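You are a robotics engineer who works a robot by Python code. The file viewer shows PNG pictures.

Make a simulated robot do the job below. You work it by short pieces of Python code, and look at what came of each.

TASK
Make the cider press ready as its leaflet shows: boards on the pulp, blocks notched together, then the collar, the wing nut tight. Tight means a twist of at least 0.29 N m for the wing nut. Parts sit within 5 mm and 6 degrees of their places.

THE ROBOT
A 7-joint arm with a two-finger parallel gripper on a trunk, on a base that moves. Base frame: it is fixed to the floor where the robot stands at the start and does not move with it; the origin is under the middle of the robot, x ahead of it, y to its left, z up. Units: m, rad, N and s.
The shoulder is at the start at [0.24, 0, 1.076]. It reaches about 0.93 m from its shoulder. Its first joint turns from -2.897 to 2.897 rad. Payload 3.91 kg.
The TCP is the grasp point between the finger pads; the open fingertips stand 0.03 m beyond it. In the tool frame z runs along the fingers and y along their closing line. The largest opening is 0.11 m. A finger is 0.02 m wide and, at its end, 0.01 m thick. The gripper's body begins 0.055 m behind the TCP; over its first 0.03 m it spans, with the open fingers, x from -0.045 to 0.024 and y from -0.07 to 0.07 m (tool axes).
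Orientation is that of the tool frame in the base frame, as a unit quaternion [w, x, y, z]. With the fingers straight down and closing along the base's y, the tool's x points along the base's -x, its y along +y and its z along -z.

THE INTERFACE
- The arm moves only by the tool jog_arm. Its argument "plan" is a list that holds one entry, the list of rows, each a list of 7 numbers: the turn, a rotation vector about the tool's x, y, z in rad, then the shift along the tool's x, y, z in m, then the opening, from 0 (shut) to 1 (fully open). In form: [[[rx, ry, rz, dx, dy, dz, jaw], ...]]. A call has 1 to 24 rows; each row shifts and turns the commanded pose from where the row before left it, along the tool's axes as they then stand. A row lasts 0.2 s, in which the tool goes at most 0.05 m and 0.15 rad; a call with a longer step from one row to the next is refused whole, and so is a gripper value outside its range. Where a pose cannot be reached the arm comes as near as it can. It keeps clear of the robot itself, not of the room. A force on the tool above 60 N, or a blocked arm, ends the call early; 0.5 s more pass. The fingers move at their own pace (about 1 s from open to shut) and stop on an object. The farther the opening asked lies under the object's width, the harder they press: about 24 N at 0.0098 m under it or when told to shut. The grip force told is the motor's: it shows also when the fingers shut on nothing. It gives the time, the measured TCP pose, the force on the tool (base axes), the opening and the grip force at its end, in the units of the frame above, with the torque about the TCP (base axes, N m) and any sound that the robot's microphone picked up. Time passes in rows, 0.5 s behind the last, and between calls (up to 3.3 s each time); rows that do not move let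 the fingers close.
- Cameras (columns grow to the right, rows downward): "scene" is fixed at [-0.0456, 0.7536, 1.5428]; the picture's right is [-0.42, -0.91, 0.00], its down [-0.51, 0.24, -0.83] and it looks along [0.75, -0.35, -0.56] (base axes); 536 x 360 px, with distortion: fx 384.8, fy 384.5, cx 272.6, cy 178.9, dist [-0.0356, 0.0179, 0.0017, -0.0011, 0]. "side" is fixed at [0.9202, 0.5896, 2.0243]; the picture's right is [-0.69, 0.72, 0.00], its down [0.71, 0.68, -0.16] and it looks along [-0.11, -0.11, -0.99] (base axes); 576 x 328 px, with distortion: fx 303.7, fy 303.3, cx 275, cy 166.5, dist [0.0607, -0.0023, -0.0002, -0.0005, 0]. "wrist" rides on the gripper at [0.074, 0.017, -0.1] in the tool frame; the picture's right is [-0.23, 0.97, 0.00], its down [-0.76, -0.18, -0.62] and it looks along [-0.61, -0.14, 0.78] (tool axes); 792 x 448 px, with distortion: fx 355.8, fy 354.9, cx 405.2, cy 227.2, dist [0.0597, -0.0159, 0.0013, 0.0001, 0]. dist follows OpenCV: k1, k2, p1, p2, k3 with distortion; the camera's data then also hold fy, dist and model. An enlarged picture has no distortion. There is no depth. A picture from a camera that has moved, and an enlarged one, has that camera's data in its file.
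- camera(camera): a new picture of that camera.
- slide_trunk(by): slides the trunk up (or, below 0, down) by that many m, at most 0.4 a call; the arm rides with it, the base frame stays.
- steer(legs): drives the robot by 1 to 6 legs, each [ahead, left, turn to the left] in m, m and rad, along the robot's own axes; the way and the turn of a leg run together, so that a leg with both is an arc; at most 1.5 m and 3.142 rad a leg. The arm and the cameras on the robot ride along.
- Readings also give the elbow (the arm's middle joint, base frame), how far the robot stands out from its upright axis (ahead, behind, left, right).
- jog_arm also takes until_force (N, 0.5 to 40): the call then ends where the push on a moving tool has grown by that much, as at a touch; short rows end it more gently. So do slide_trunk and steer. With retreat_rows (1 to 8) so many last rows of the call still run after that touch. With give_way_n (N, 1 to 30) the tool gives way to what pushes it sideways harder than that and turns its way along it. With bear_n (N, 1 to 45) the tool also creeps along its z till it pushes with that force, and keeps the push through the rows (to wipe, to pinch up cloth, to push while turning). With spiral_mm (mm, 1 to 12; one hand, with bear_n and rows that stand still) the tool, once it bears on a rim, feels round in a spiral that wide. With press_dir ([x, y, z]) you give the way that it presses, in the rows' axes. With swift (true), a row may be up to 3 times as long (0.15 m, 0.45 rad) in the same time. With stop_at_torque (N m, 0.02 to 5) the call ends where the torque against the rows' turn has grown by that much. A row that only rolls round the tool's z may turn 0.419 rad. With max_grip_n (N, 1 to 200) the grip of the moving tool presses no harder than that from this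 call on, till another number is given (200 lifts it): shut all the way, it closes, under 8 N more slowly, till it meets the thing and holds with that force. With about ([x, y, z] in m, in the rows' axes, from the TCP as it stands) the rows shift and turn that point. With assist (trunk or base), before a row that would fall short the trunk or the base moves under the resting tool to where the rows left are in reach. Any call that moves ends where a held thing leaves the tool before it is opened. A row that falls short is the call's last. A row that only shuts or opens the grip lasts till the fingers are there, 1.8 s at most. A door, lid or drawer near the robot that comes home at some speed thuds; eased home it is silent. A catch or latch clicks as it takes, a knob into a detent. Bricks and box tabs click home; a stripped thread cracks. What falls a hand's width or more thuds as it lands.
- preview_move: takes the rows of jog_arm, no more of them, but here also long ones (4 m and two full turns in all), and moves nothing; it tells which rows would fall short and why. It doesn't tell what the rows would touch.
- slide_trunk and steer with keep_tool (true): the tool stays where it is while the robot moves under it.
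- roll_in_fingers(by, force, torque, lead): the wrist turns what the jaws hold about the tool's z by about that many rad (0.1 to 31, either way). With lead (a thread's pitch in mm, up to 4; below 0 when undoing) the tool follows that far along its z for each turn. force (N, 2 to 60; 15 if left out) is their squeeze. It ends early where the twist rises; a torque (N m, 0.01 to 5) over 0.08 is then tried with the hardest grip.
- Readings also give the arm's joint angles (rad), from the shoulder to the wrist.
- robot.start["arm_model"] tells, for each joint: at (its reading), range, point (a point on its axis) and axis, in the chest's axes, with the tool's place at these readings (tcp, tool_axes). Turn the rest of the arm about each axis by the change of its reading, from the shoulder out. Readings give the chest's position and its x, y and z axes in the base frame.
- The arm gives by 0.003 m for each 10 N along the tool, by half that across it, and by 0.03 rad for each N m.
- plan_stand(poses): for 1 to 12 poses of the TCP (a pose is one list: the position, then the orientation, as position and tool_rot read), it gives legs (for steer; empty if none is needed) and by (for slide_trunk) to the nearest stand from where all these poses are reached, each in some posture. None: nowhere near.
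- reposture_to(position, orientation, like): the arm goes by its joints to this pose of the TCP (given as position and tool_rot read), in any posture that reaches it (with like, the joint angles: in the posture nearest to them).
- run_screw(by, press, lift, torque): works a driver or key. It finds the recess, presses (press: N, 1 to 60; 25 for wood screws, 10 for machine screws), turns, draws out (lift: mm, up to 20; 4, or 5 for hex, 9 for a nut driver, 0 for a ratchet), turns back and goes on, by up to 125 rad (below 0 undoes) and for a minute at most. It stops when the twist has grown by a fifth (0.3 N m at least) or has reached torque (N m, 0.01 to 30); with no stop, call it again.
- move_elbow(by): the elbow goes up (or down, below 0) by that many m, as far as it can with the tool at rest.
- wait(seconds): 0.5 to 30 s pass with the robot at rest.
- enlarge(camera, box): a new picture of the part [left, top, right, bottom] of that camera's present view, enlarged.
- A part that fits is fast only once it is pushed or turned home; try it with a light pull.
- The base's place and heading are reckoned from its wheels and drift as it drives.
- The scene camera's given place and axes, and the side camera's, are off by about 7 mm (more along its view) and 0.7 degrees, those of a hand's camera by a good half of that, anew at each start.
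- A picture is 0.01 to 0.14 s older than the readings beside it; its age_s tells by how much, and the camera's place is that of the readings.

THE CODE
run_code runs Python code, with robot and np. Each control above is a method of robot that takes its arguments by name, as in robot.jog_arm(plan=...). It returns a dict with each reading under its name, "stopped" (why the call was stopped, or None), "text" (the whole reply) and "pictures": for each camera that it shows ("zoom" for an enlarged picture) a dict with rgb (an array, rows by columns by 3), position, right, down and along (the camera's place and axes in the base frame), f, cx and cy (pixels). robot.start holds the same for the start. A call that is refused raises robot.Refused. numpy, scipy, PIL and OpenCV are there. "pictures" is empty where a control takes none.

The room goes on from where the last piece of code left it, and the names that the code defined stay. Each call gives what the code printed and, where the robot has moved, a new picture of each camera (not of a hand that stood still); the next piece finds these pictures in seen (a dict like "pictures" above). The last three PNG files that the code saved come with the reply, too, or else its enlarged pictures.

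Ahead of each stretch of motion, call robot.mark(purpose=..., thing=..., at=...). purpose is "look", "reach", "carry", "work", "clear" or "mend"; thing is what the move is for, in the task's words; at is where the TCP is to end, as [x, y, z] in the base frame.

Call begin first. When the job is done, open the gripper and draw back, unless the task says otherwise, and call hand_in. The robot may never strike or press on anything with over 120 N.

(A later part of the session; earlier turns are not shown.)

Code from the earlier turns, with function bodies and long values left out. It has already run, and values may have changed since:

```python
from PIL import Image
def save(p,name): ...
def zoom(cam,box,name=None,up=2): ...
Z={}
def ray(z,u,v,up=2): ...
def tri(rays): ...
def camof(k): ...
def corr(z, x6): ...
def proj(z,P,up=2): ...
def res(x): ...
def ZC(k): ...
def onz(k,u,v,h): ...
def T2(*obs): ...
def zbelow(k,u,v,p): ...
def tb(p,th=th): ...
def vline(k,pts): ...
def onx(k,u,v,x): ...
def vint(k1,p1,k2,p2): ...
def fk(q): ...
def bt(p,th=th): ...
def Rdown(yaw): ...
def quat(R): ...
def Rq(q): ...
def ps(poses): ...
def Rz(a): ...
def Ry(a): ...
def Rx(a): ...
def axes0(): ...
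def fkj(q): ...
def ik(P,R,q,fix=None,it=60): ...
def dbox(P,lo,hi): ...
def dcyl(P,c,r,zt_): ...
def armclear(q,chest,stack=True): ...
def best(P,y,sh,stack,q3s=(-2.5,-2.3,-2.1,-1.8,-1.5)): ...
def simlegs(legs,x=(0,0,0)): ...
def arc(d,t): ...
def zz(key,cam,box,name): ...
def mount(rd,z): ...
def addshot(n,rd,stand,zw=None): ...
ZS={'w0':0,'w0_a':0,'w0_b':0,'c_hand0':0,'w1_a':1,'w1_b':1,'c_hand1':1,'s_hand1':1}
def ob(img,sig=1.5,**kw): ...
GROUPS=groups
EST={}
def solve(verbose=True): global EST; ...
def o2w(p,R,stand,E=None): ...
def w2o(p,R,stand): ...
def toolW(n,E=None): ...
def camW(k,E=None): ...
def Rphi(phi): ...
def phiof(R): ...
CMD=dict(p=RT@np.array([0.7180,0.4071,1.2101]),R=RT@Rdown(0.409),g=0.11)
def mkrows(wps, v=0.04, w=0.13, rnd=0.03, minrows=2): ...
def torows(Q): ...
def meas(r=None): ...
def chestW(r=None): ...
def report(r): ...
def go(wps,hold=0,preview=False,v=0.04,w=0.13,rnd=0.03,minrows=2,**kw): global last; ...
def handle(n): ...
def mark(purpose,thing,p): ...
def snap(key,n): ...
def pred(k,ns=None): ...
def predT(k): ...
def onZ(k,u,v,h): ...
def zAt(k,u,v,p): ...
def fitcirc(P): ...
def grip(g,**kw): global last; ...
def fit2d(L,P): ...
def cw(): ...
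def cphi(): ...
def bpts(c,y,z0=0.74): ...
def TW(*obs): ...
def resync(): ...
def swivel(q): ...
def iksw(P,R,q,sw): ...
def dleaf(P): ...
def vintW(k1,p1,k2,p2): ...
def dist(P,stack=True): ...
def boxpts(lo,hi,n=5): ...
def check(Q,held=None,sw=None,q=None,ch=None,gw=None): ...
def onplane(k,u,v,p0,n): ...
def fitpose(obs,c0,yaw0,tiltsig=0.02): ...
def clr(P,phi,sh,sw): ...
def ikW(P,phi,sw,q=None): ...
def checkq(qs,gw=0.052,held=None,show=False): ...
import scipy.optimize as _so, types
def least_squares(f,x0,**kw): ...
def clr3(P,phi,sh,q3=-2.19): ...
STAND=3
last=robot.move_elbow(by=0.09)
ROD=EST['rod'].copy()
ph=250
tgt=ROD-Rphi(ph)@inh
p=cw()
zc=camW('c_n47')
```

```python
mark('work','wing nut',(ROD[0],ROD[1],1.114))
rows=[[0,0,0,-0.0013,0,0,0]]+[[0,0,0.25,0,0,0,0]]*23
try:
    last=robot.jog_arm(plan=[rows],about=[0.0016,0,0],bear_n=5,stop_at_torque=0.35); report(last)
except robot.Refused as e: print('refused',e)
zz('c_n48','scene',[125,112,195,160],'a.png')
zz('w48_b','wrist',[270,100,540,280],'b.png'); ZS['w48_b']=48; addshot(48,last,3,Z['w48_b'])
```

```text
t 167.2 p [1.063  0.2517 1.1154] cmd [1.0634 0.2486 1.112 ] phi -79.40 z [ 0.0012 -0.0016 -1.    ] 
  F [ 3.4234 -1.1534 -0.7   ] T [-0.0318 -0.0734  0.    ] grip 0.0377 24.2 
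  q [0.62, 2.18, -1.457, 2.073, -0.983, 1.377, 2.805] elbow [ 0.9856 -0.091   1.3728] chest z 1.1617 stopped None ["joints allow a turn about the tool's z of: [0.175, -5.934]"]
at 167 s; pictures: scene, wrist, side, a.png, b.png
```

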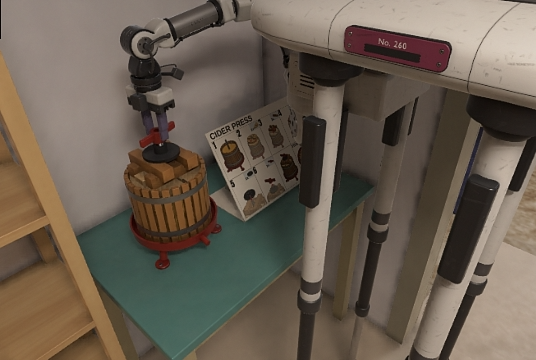

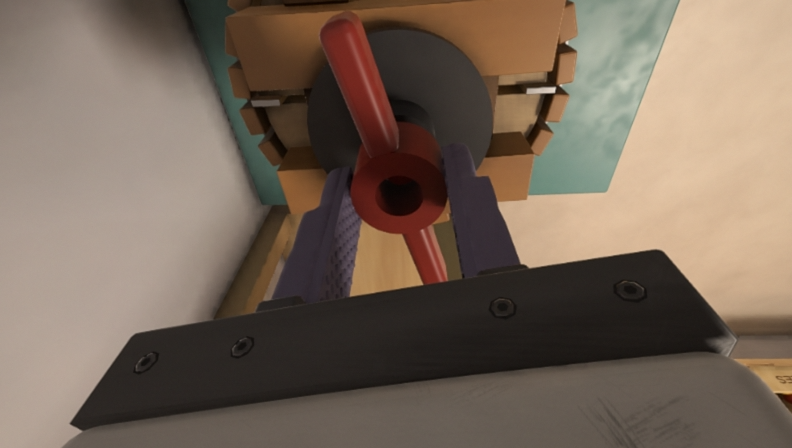

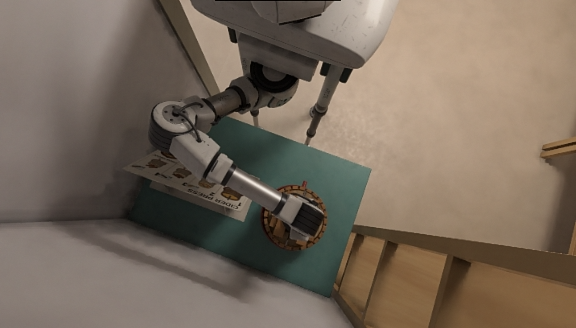

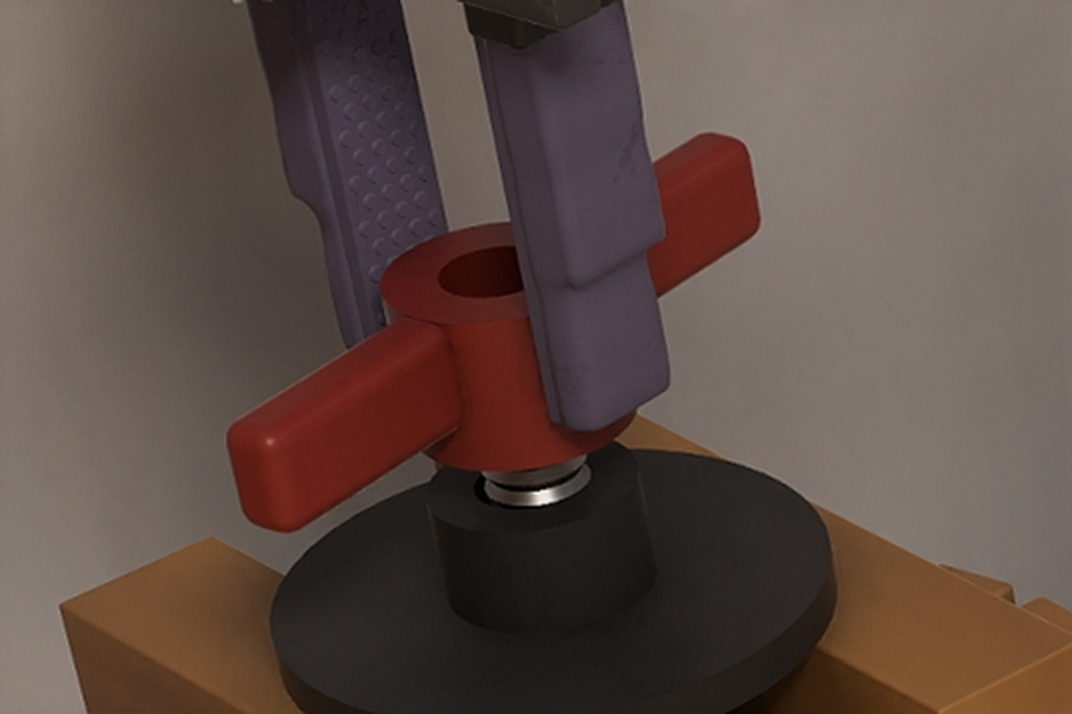

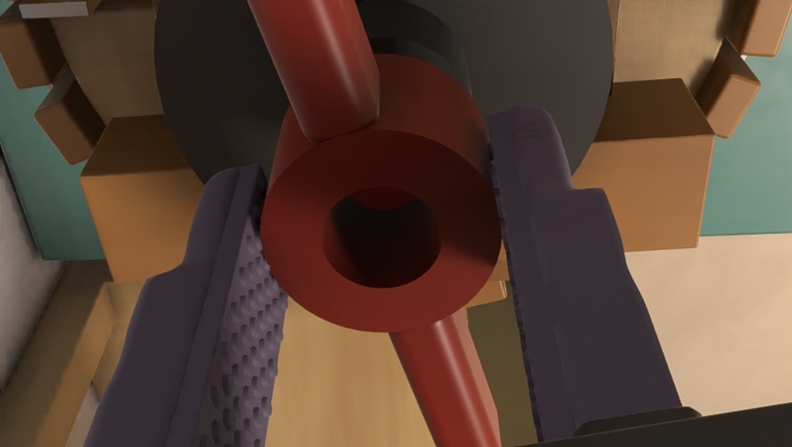

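```python
CMD['phi']=CMD['phi']-np.degrees(5.75); CMD['R']=Rphi(CMD['phi'])
CMD['p']=w2o((1.0632,0.2505,1.1148),np.eye(3),STAND)[0]
mark('work','wing nut',(ROD[0]-0.037,ROD[1]+0.02,1.122))
grip(0.05)
def cpt(a,z,r=0.042): return (ROD[0]+r*np.cos(np.radians(a)),ROD[1]+r*np.sin(np.radians(a)),z)
p=cw(); f0=cphi()
go([((p[0],p[1],1.143),f0+8,0.05),(cpt(160,1.145),f0+40,0.0)],v=0.012,rnd=0.004,hold=1)
zz('c_n49','scene',[125,112,195,160],'a.png')
```

```text
t 168.3 p [1.063  0.2517 1.1155] cmd [1.0632 0.2505 1.1148] phi -79.65 z [ 0.0028 -0.0003 -1.    ] 
  F [ 0.4465  0.0248 -0.2   ] T [ 0.0275 -0.0119  0.02  ] grip 0.0495 0.0 
  q [0.62, 2.18, -1.457, 2.073, -0.983, 1.377, 2.806] elbow [ 0.9856 -0.091   1.3728] chest z 1.1618 stopped None ['mean force: [0.04, -0.12, -0.8]', "joints allow a turn about the tool's z of: [0.175, -5.934]"]
t 170.4 p [1.022  0.2635 1.1428] cmd [1.0236 0.2634 1.145 ] phi -39.45 z [ 0.0059  0.0058 -1.    ] 
  F [ 0.4862  0.1166 -0.7   ] T [0.0447 0.0025 0.03  ] grip 0.0 18.0 
  q [0.52, 1.901, -1.203, 2.122, -1.103, 1.686, 2.363] elbow [ 1.0316 -0.0892  1.2895] chest z 1.1612 stopped None ["joints allow a turn about the tool's z of: [0.698, -5.411]"]
at 170 s; pictures: scene, wrist, side, a.png
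```

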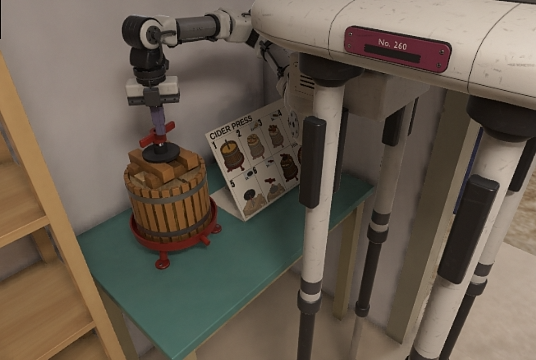

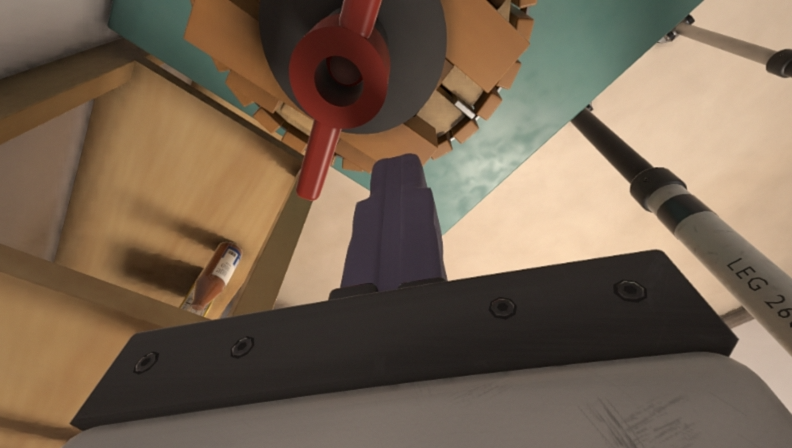

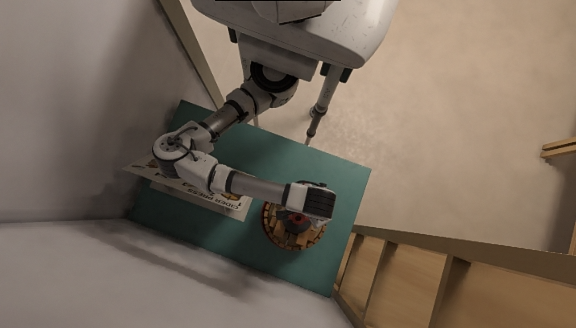

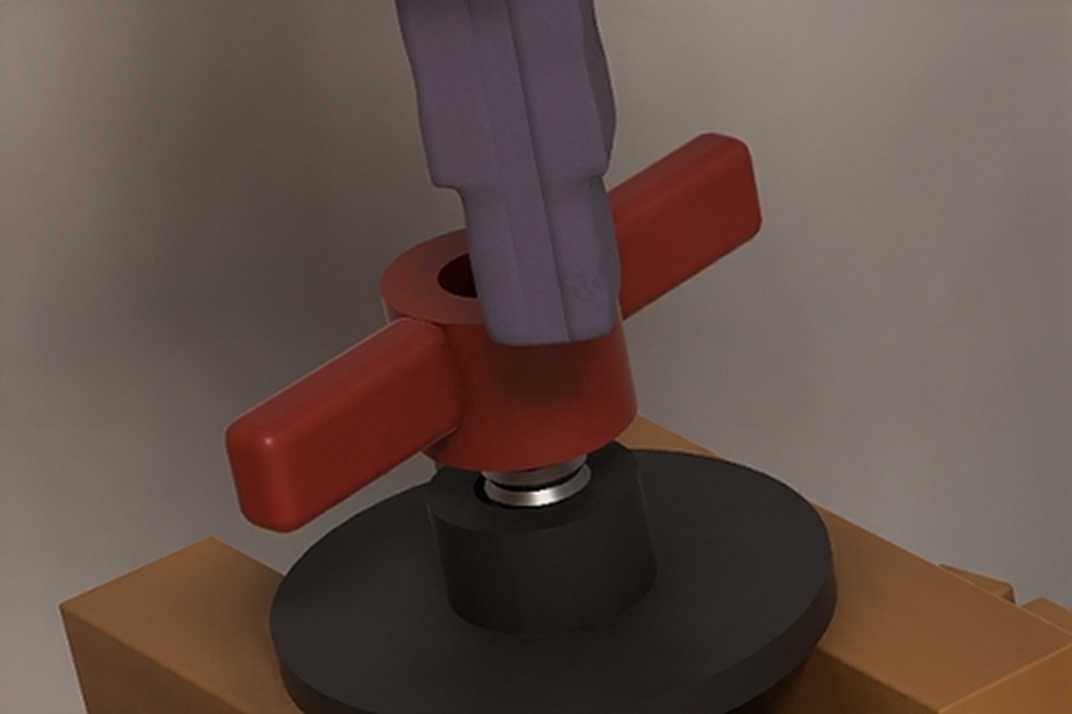

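```python
def runpts(pts,**kw):
    global last
    dth=np.degrees(EST['st',STAND][2])
    Q=np.array([np.r_[w2o(p,np.eye(3),STAND)[0],ph_-dth,g] for p,ph_,g in pts])
    last=robot.jog_arm(plan=[torows(Q)],**kw); q=Q[-1]; CMD.update(p=q[:3].copy(),R=Rphi(q[3]),phi=q[3],g=q[4]); report(last)
def zsp(a): return 1.122-0.004*max(0,128-a)/360
f0=cphi()
pts=[(cpt(160,1.138,0.044),f0+2,0),(cpt(156,1.128,0.044),f0+4,0),(cpt(146,1.122,0.044),f0+6,0)]
a=146
for i,da in enumerate([14,18]+[24]*17+[18,10]):
    a-=da; pts.append((cpt(a,zsp(a),0.044),f0+6+2.8*(i+1),0))
ANG=a; print(a,len(pts))
mark('work','wing nut',pts[-1][0])
runpts(pts)
zz('c_n50','scene',[125,112,195,160],'a.png')
```

```text
-322 24
t 175.7 p [1.0986 0.2775 1.1146] cmd [1.0978 0.2762 1.117 ] phi 25.32 z [ 0.0039  0.0061 -1.    ] 
  F [-0.5731  1.4462  0.9   ] T [-0.0144  0.0171 -0.02  ] grip 0.0 17.1 
  q [0.447, 1.801, -1.309, 1.934, -1.262, 1.719, 1.089] elbow [ 1.0498 -0.0684  1.254 ] chest z 1.1624 stopped None ["joints allow a turn about the tool's z of: [1.92, -4.014]"]
at 176 s; pictures: scene, wrist, side, a.png
```

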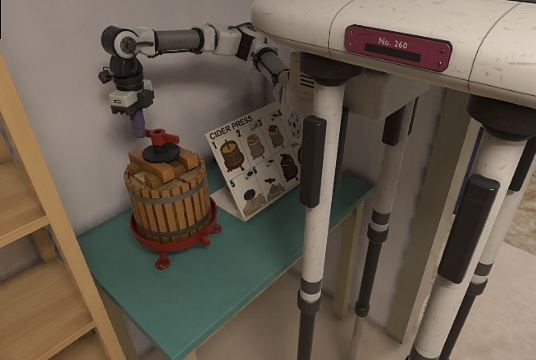

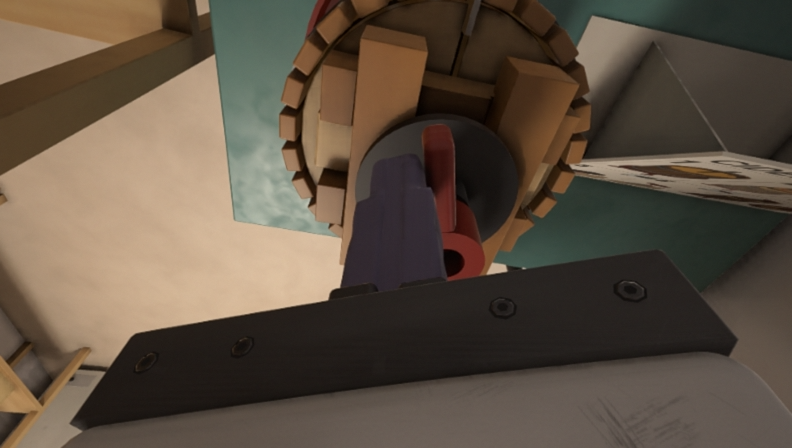

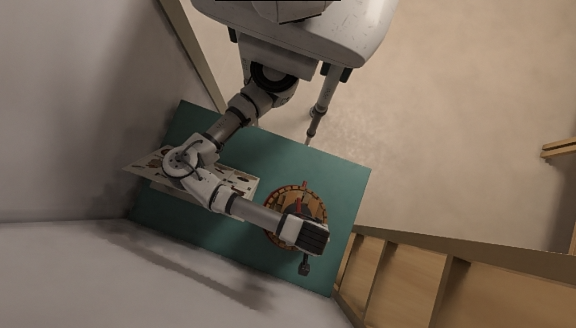

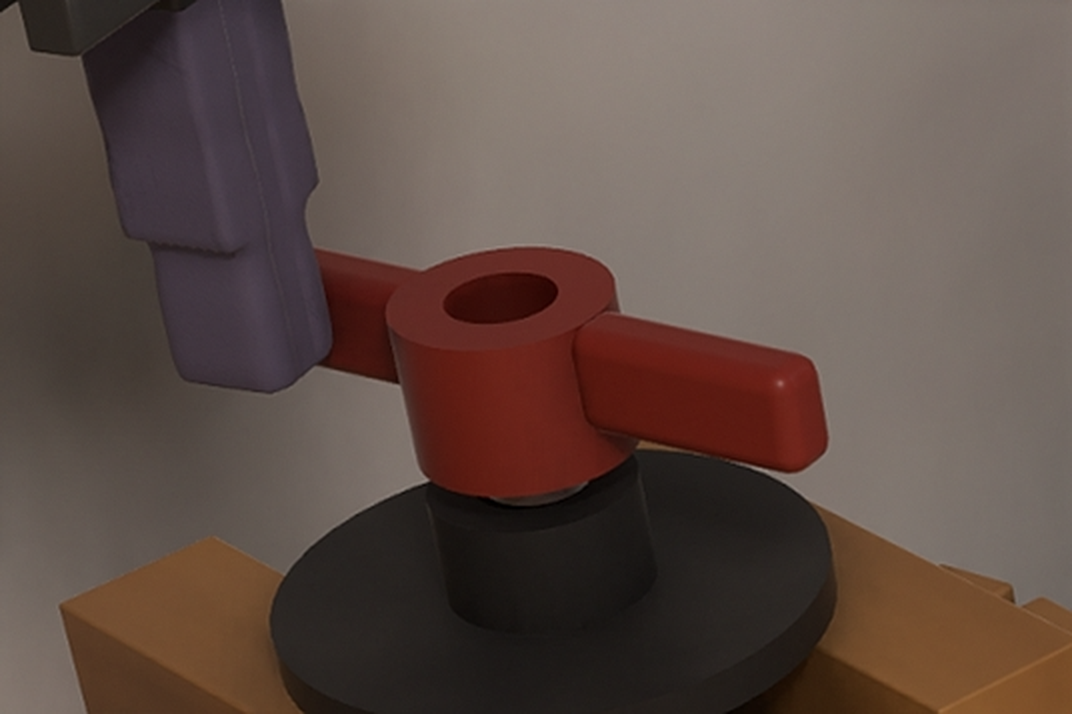

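```python
def zcirc(k,pts,r):
    return [round(_so.brentq(lambda h_:np.linalg.norm(onZ(k,u,v,h_)[:2]-ROD[:2])-r,zAt(k,u,v,ROD)[2],zAt(k,u,v,ROD)[2]+0.03),4) for u,v in pts]
print('top',zAt('c_n48',495,272,ROD),zAt('c_n50',500,298,ROD))
print('nut bottom',zcirc('c_n48',[(510,471)],0.019),zcirc('c_n50',[(515,497)],0.019),'collar top',zcirc('c_n48',[(520,531)],0.018))
```

```text
top [1.0632 0.2493 1.1027] [1.0632 0.2493 1.0978]
nut bottom [1.0747] [1.0696] collar top [1.0625]
at 176 s; pictures: none, as the robot has not moved
```

```python
from PIL import ImageDraw
def ovl(k,circs,name,box=(380,200,720,660),sc=3):
    a=Z[k]['rgb'].astype(float)/255; im=Image.fromarray((255*np.clip(a*2.2,0,1)**0.7).astype(np.uint8)); im=im.resize((im.width*2*sc,im.height*2*sc),Image.LANCZOS); d=ImageDraw.Draw(im)
    for r_,h_,col in circs:
        t=np.linspace(0,2*np.pi,37); uv=proj(camW(k),np.c_[ROD[0]+r_*np.cos(t),ROD[1]+r_*np.sin(t),h_+0*t],2*sc)
        for u,v in uv: d.ellipse([u-1.5,v-1.5,u+1.5,v+1.5],fill=col)
    im.crop([x*sc for x in box]).save(name)
ovl('c_n50',[(0.019,1.0978,'yellow'),(0.019,1.0696,'cyan'),(0.018,1.0603,'lime'),(0.018,1.0423,'white')],'a.png')
```

```text
at 176 s; pictures: a.png
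```

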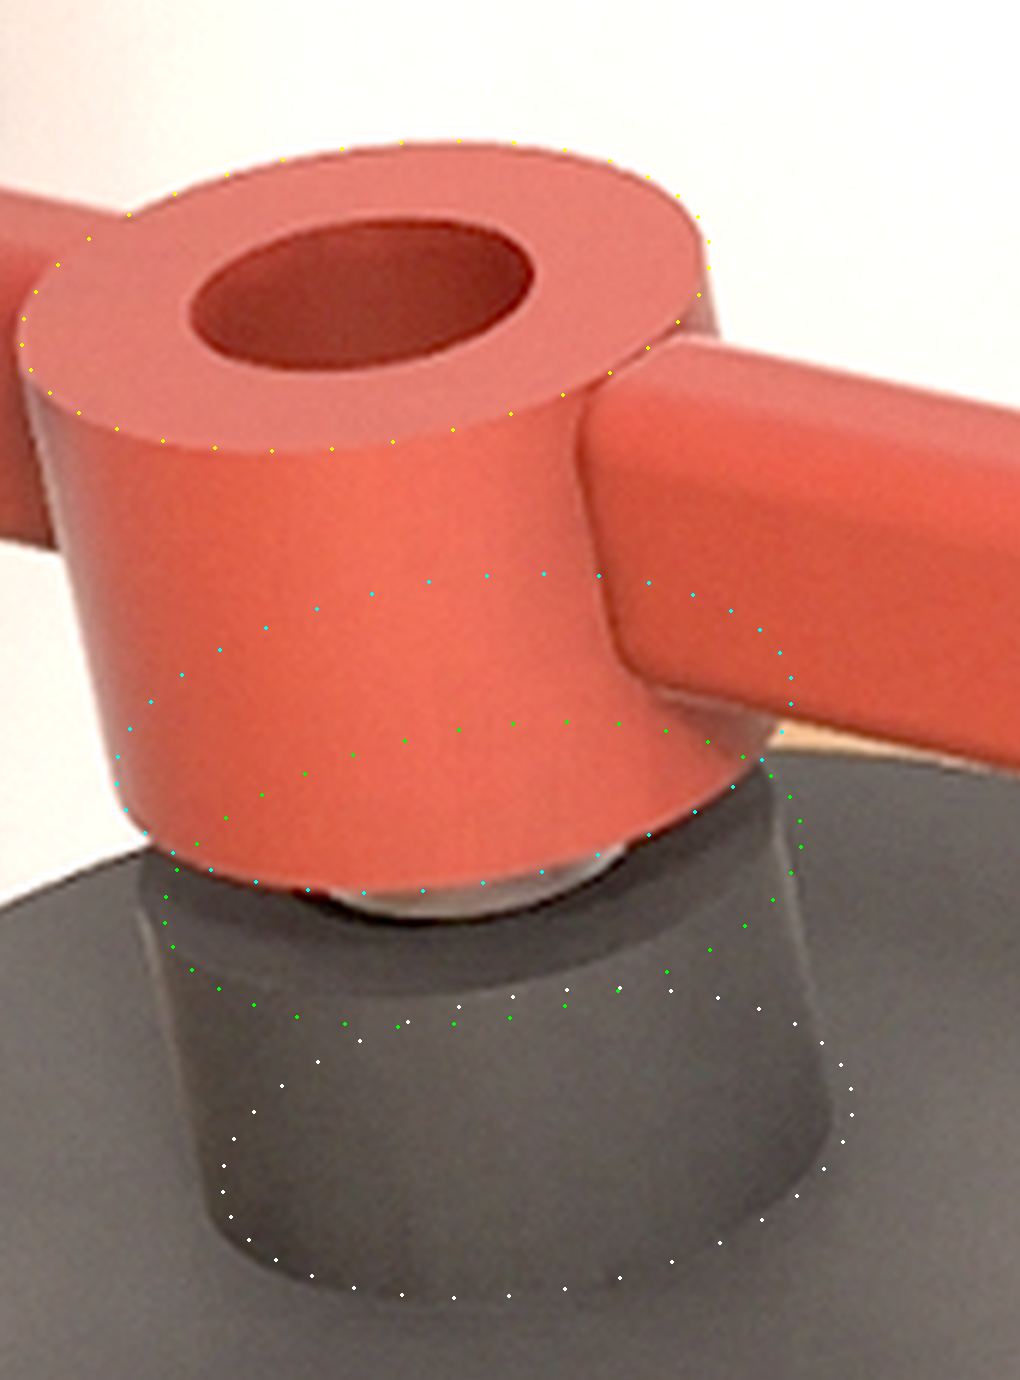

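```python
f0=cphi(); a=ANG; pts=[]
for i,da in enumerate([8,16]+[22.8]*20+[16,8]):
    a-=da; pts.append((cpt(a,zsp(a),0.044),f0+5.5*(i+1),0))
ANG=a; print(a,pts[-1])
mark('work','wing nut',pts[-1][0])
runpts(pts)
zz('c_n51','scene',[125,112,195,160],'b.png')
ovl('c_n51',[(0.019,1.0922,'yellow'),(0.019,1.064,'cyan')],'a.png')
snap('w51',51); addshot(51,last,3,Z['w51'])
```

```text
-825.9999999999995 ((np.float64(1.0509498623439821), np.float64(0.20678528240646943), 1.1114000000000002), np.float64(157.34926779977667), 0)
t 180.9 p [1.0517 0.2076 1.1061] cmd [1.0509 0.2068 1.1114] phi 157.21 z [ 0.0063 -0.0005 -1.    ] 
  F [ 1.9796 -0.9649  0.    ] T [-0.0146 -0.059  -0.04  ] grip 0.0 17.7 
  q [0.672, 1.792, -1.243, 2.182, -1.206, 1.702, -1.187] elbow [ 1.0182 -0.1424  1.2504] chest z 1.1619 stopped None ["joints allow a turn about the tool's z of: [4.363, -1.92]"]
at 181 s; pictures: scene, wrist, side, b.png, a.png
```

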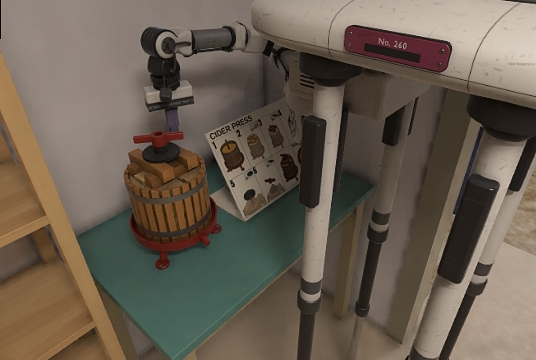

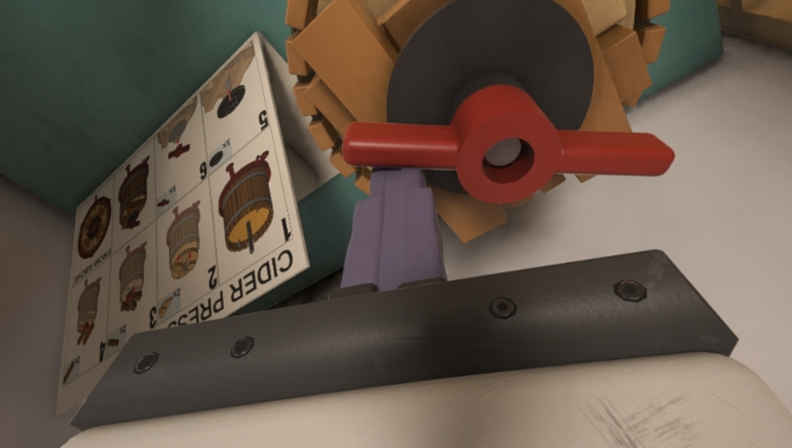

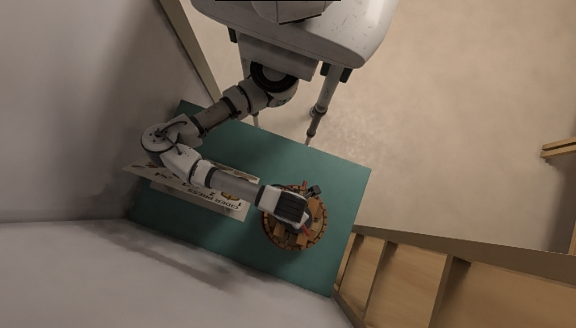

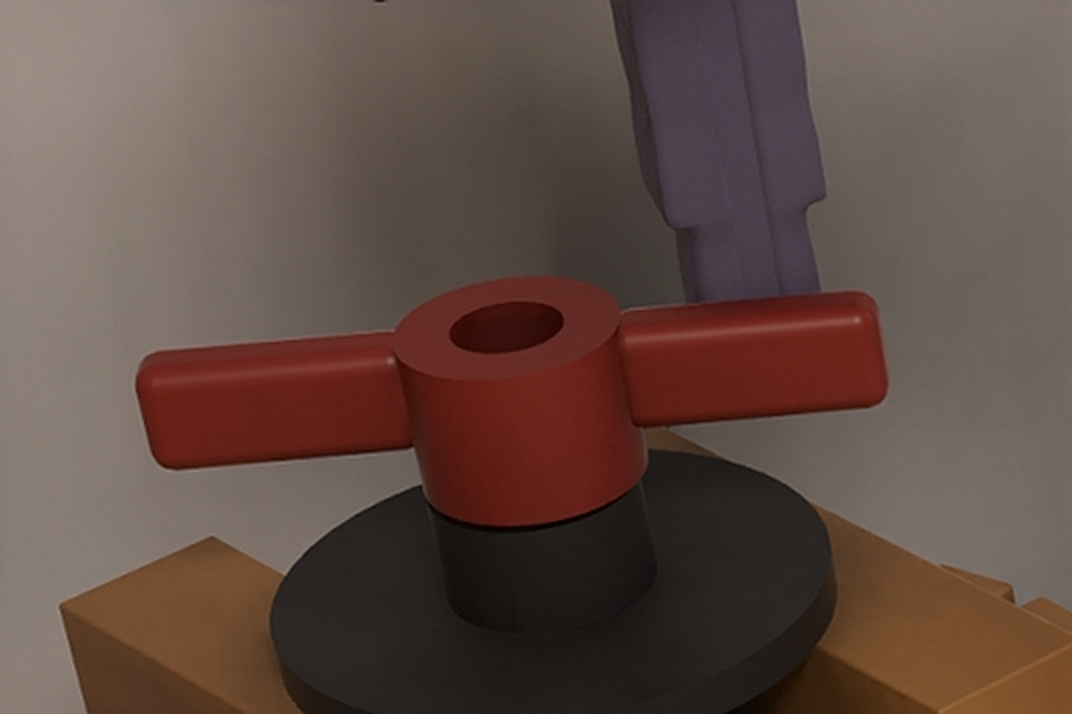

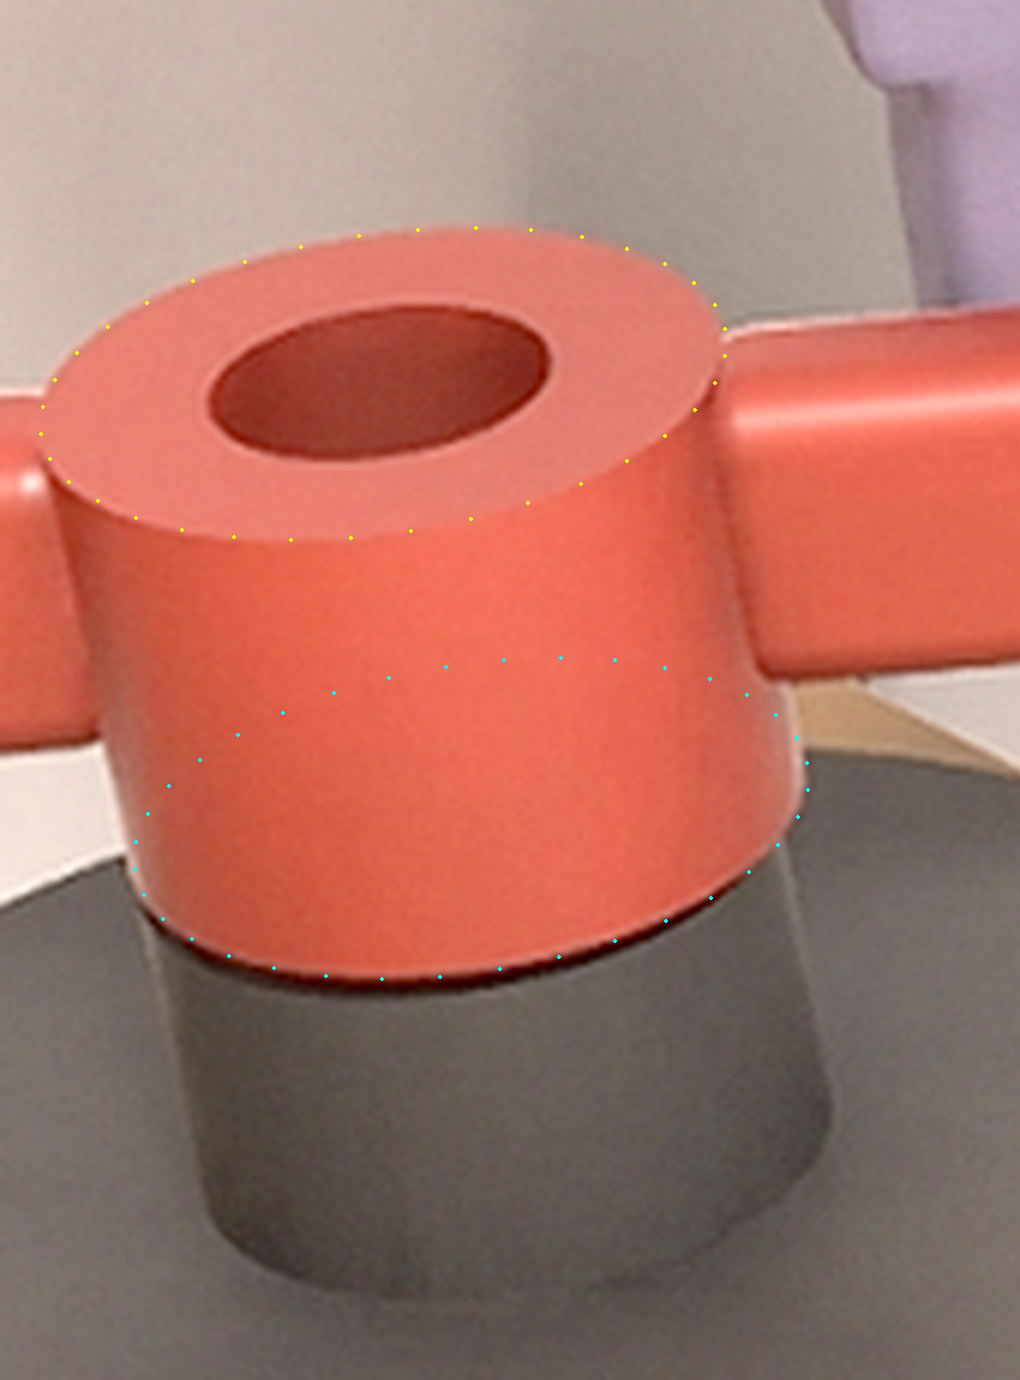

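```python
t1=onZ('w51',343,148,1.088); t2=onZ('w51',675,158,1.088); wa=np.degrees(np.arctan2(*(t1-t2)[1::-1]))%360; print(t1,t2,wa)
CMD['p'][2]-=0.003
ph=wa-15; f0=cphi()
mark('reach','wing nut',(ROD[0],ROD[1],1.101))
go([(cpt(ANG+5,1.135,0.044),f0+8,0.0),((ROD[0],ROD[1],1.136),ph,0.054)],v=0.012,rnd=0.004,hold=2)
zz('w52_b','wrist',[270,60,540,260],'a.png'); ZS['w52_b']=52; addshot(52,last,3,Z['w52_b']); print(proj(camW('w52_b'),[[ROD[0],ROD[1],1.0922]],1))
```

```text
[1.0242 0.2016 1.088 ] [1.1017 0.2993 1.088 ] 231.5448292272986
t 184.1 p [1.0623 0.2505 1.1345] cmd [1.0631 0.2491 1.136 ] phi -143.19 z [-0.002  -0.0002 -1.    ] 
  F [-0.2878  0.3423  0.    ] T [-0.0303 -0.0196 -0.02  ] grip 0.0552 0.1 
  q [0.525, 1.813, -1.22, 2.047, -1.187, 1.758, -2.196] elbow [ 1.04   -0.0958  1.2623] chest z 1.1607 stopped None ['mean force: [-0.2, 0.08, -0.04]', "joints allow a turn about the tool's z of: [5.236, -0.873]"]
[[378.1642 226.8837]]
at 184 s; pictures: scene, wrist, side, a.png
```

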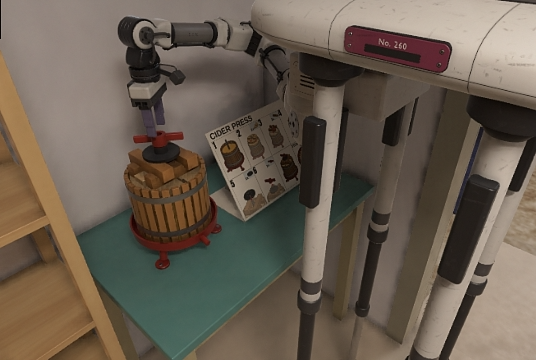

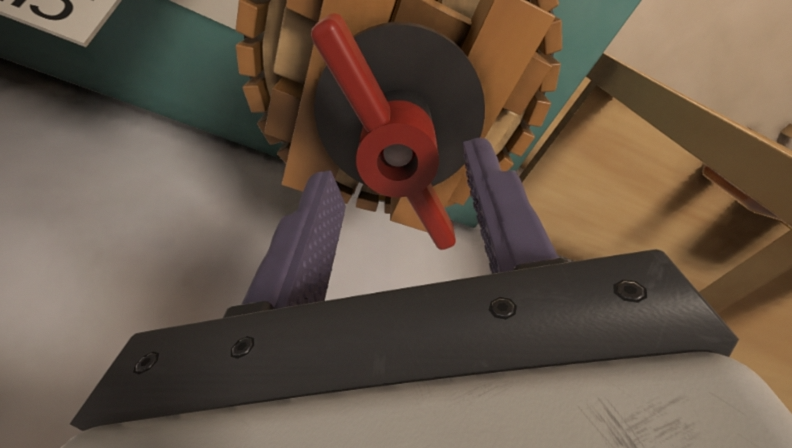

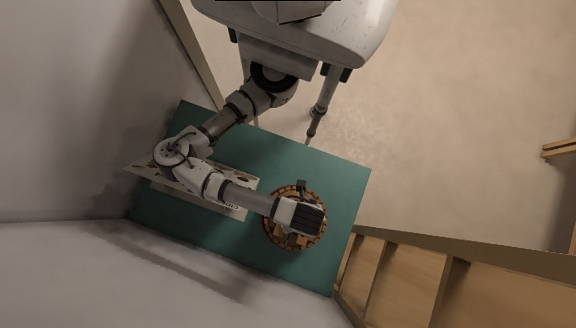

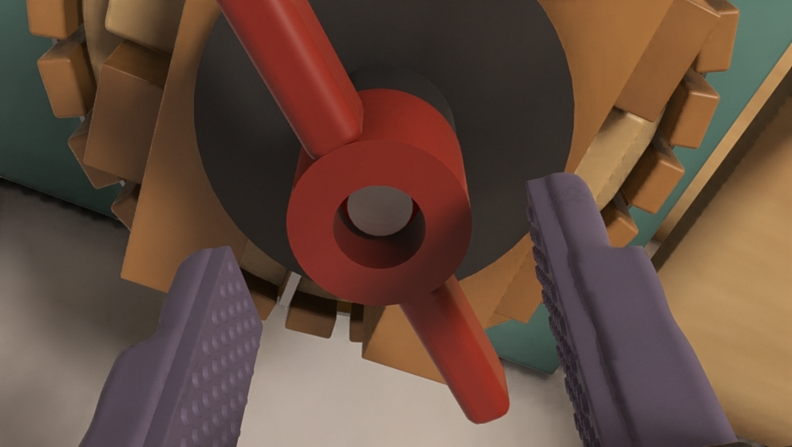

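```python
go([((ROD[0]+0.0004,ROD[1]-0.0007,1.102),ph,0.054)],v=0.008,until_force=6)
if not last['stopped'] and np.linalg.norm(meas()[0][:2]-ROD[:2])<0.002: grip(0)
zz('w53_b','wrist',[270,100,540,280],'a.png'); ZS['w53_b']=53; addshot(53,last,3,Z['w53_b']); print(proj(camW('w53_b'),[[ROD[0],ROD[1],1.0922]],1))
```

```text
t 186.2 p [1.0634 0.2486 1.1009] cmd [1.0635 0.2484 1.102 ] phi -143.19 z [-0.002  -0.0002 -1.    ] 
  F [ 0.4713 -0.4217 -0.2   ] T [-0.0052  0.0131 -0.01  ] grip 0.0552 0.1 
  q [0.536, 1.772, -1.279, 2.091, -1.248, 1.716, -2.19] elbow [ 1.0422 -0.099   1.2469] chest z 1.1607 stopped None ["joints allow a turn about the tool's z of: [5.236, -0.873]"]
t 187.7 p [1.0633 0.2488 1.101 ] cmd [1.0635 0.2484 1.102 ] phi -143.19 z [-0.002  -0.0002 -1.    ] 
  F [-0.3423 -0.2878  0.2   ] T [ 0.0156 -0.0394 -0.01  ] grip 0.0369 23.6 
  q [0.536, 1.772, -1.279, 2.091, -1.248, 1.716, -2.189] elbow [ 1.0422 -0.099   1.2469] chest z 1.1607 stopped None ['mean force: [-0.2, 0.1, 0.06]', "joints allow a turn about the tool's z of: [5.236, -0.873]"]
[[385.4025 255.7722]]
at 188 s; pictures: scene, wrist, side, a.png
```

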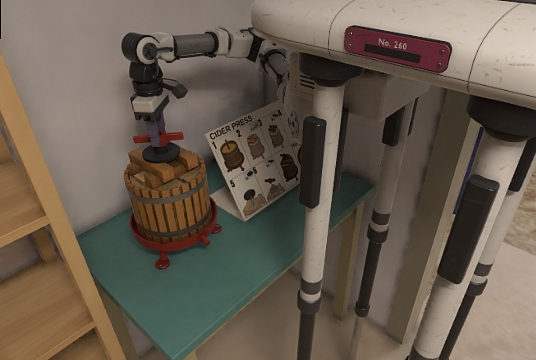

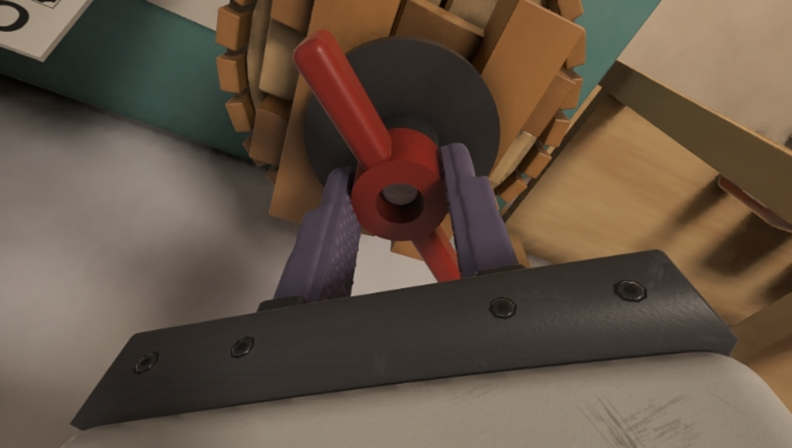

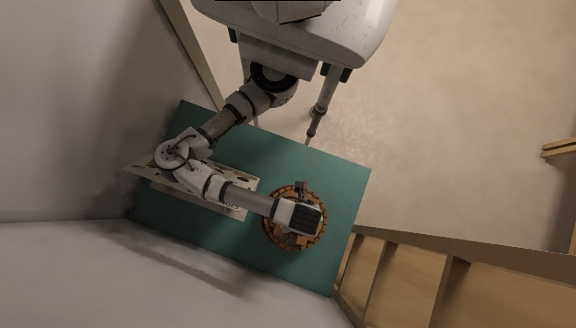

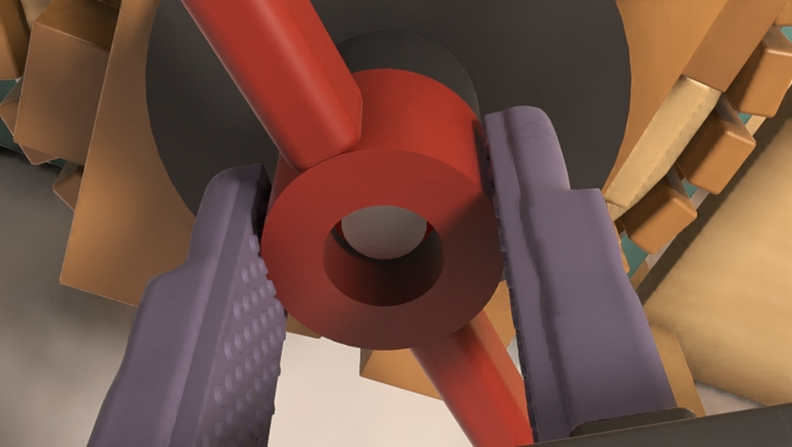

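```python
mark('work','wing nut',(ROD[0],ROD[1],1.099))
LEAD=0.004/(2*np.pi)
steps=[0.08]+[0.148]*12+[0.12,0.1,0.08,0.07]+[0.06]*7
last=robot.jog_arm(plan=[[[0,0,s_,0,0,s_*LEAD,0] for s_ in steps]],stop_at_torque=0.2); report(last); print(sum(steps))
zz('c_n54','scene',[125,112,195,160],'b.png')
```

```text
t 192.8 p [1.064  0.2491 1.0992] cmd [1.0635 0.2484 1.102 ] phi 65.08 z [ 0.0019  0.0007 -1.    ] 
  F [1.7389 1.7539 0.1   ] T [-0.0459  0.0198  0.1   ] grip 0.0367 23.9 
  q [0.571, 1.897, -1.353, 2.096, -1.182, 1.588, 0.415] elbow [ 1.025  -0.1056  1.2842] chest z 1.1618 stopped None ["joints allow a turn about the tool's z of: [2.618, -3.491]"]
2.646
at 193 s; pictures: scene, wrist, side, b.png
```

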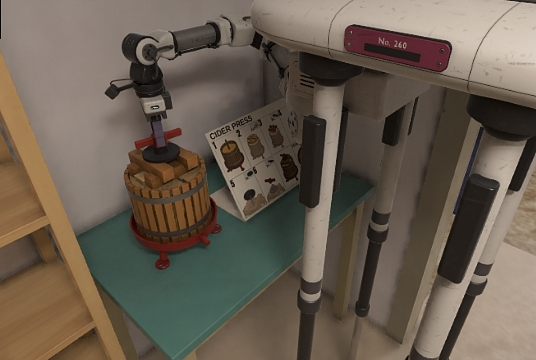

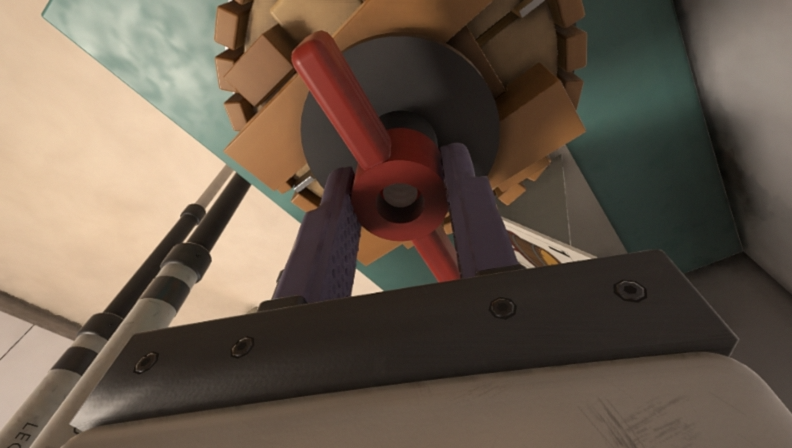

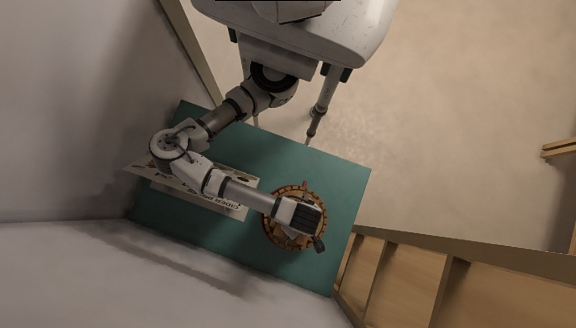

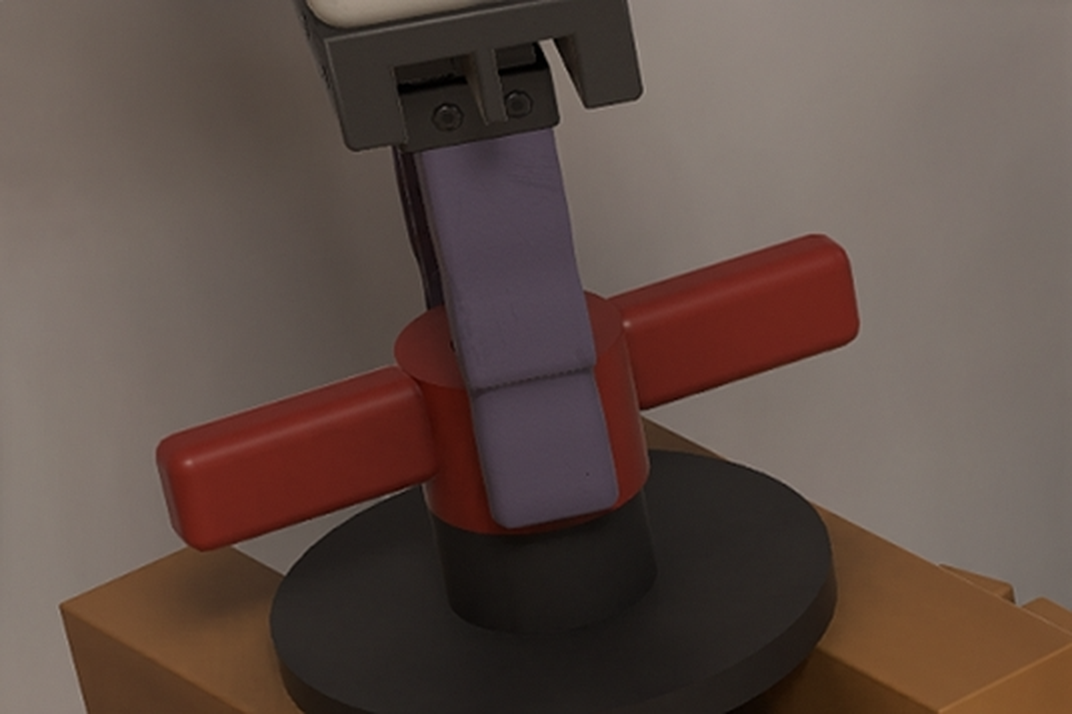

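```python
last=robot.jog_arm(plan=[[[0,0,0.025,0,0,0.025*LEAD,0]]*24],stop_at_torque=0.33); report(last)
zz('c_n55','scene',[115,120,220,205],'b.png')
```

```text
t 199.1 p [1.0639 0.2489 1.0993] cmd [1.0635 0.2484 1.102 ] phi 34.19 z [ 0.0058  0.0025 -1.    ] 
  F [-0.1836  0.0794 -0.7   ] T [-0.0146 -0.059  -0.23  ] grip 0.0349 19.9 
  q [0.578, 1.918, -1.36, 2.098, -1.173, 1.566, 0.948] elbow [ 1.0259 -0.1051  1.2902] chest z 1.1611 stopped stopped in row 23: the torque grew by the amount asked; the commanded pose is now the measured one ["joints allow a turn about the tool's z of: [2.094, -4.014]", 'stopped in row 23: the torque grew by the amount asked; the commanded pose is now the measured one']
at 199 s; pictures: scene, wrist, side, b.png
```

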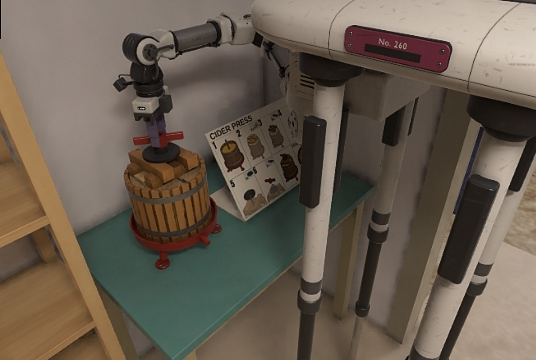

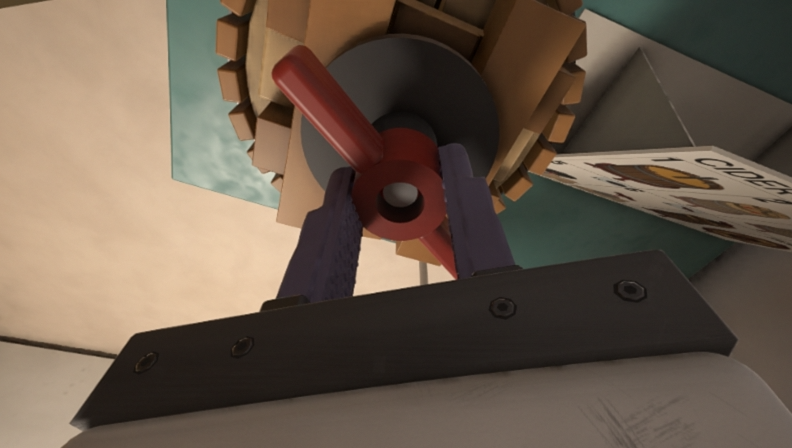

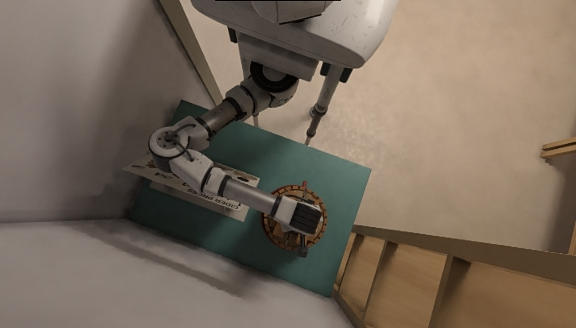

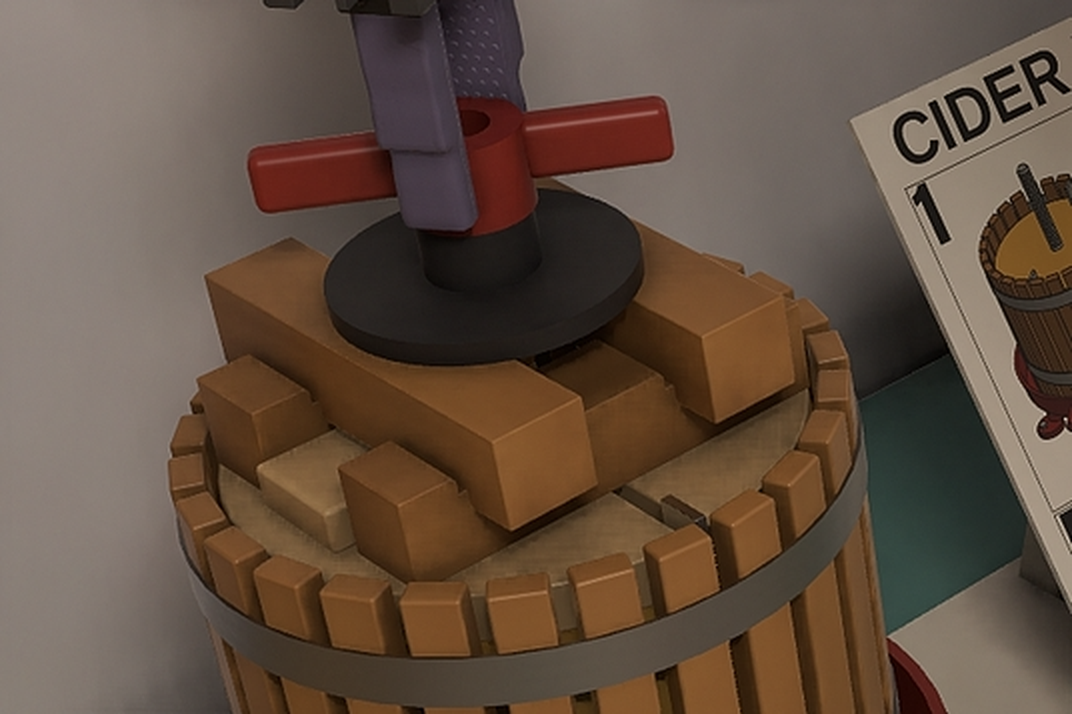

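```python
zz('c_n56','scene',[125,112,195,160],'a.png')
last=robot.jog_arm(plan=[[[0,0,0.015,0,0,0,0]]*4+[[0,0,0,0,0,0,0]]*2]); report(last)
zz('c_n57','scene',[125,112,195,160],'b.png')
```

```text
t 201.0 p [1.0639 0.2489 1.0993] cmd [1.0635 0.2484 1.102 ] phi 31.83 z [ 0.0058  0.0024 -1.    ] 
  F [-0.8955 -0.8112 -0.4   ] T [ 0.1273 -0.0332  0.4   ] grip 0.0349 20.1 
  q [0.579, 1.925, -1.361, 2.1, -1.168, 1.56, 0.988] elbow [ 1.0221 -0.1053  1.2937] chest z 1.1609 stopped None ['mean force: [0.12, 0.37, 0.06]', "joints allow a turn about the tool's z of: [2.094, -4.014]"]
at 201 s; pictures: scene, wrist, side, a.png, b.png
```

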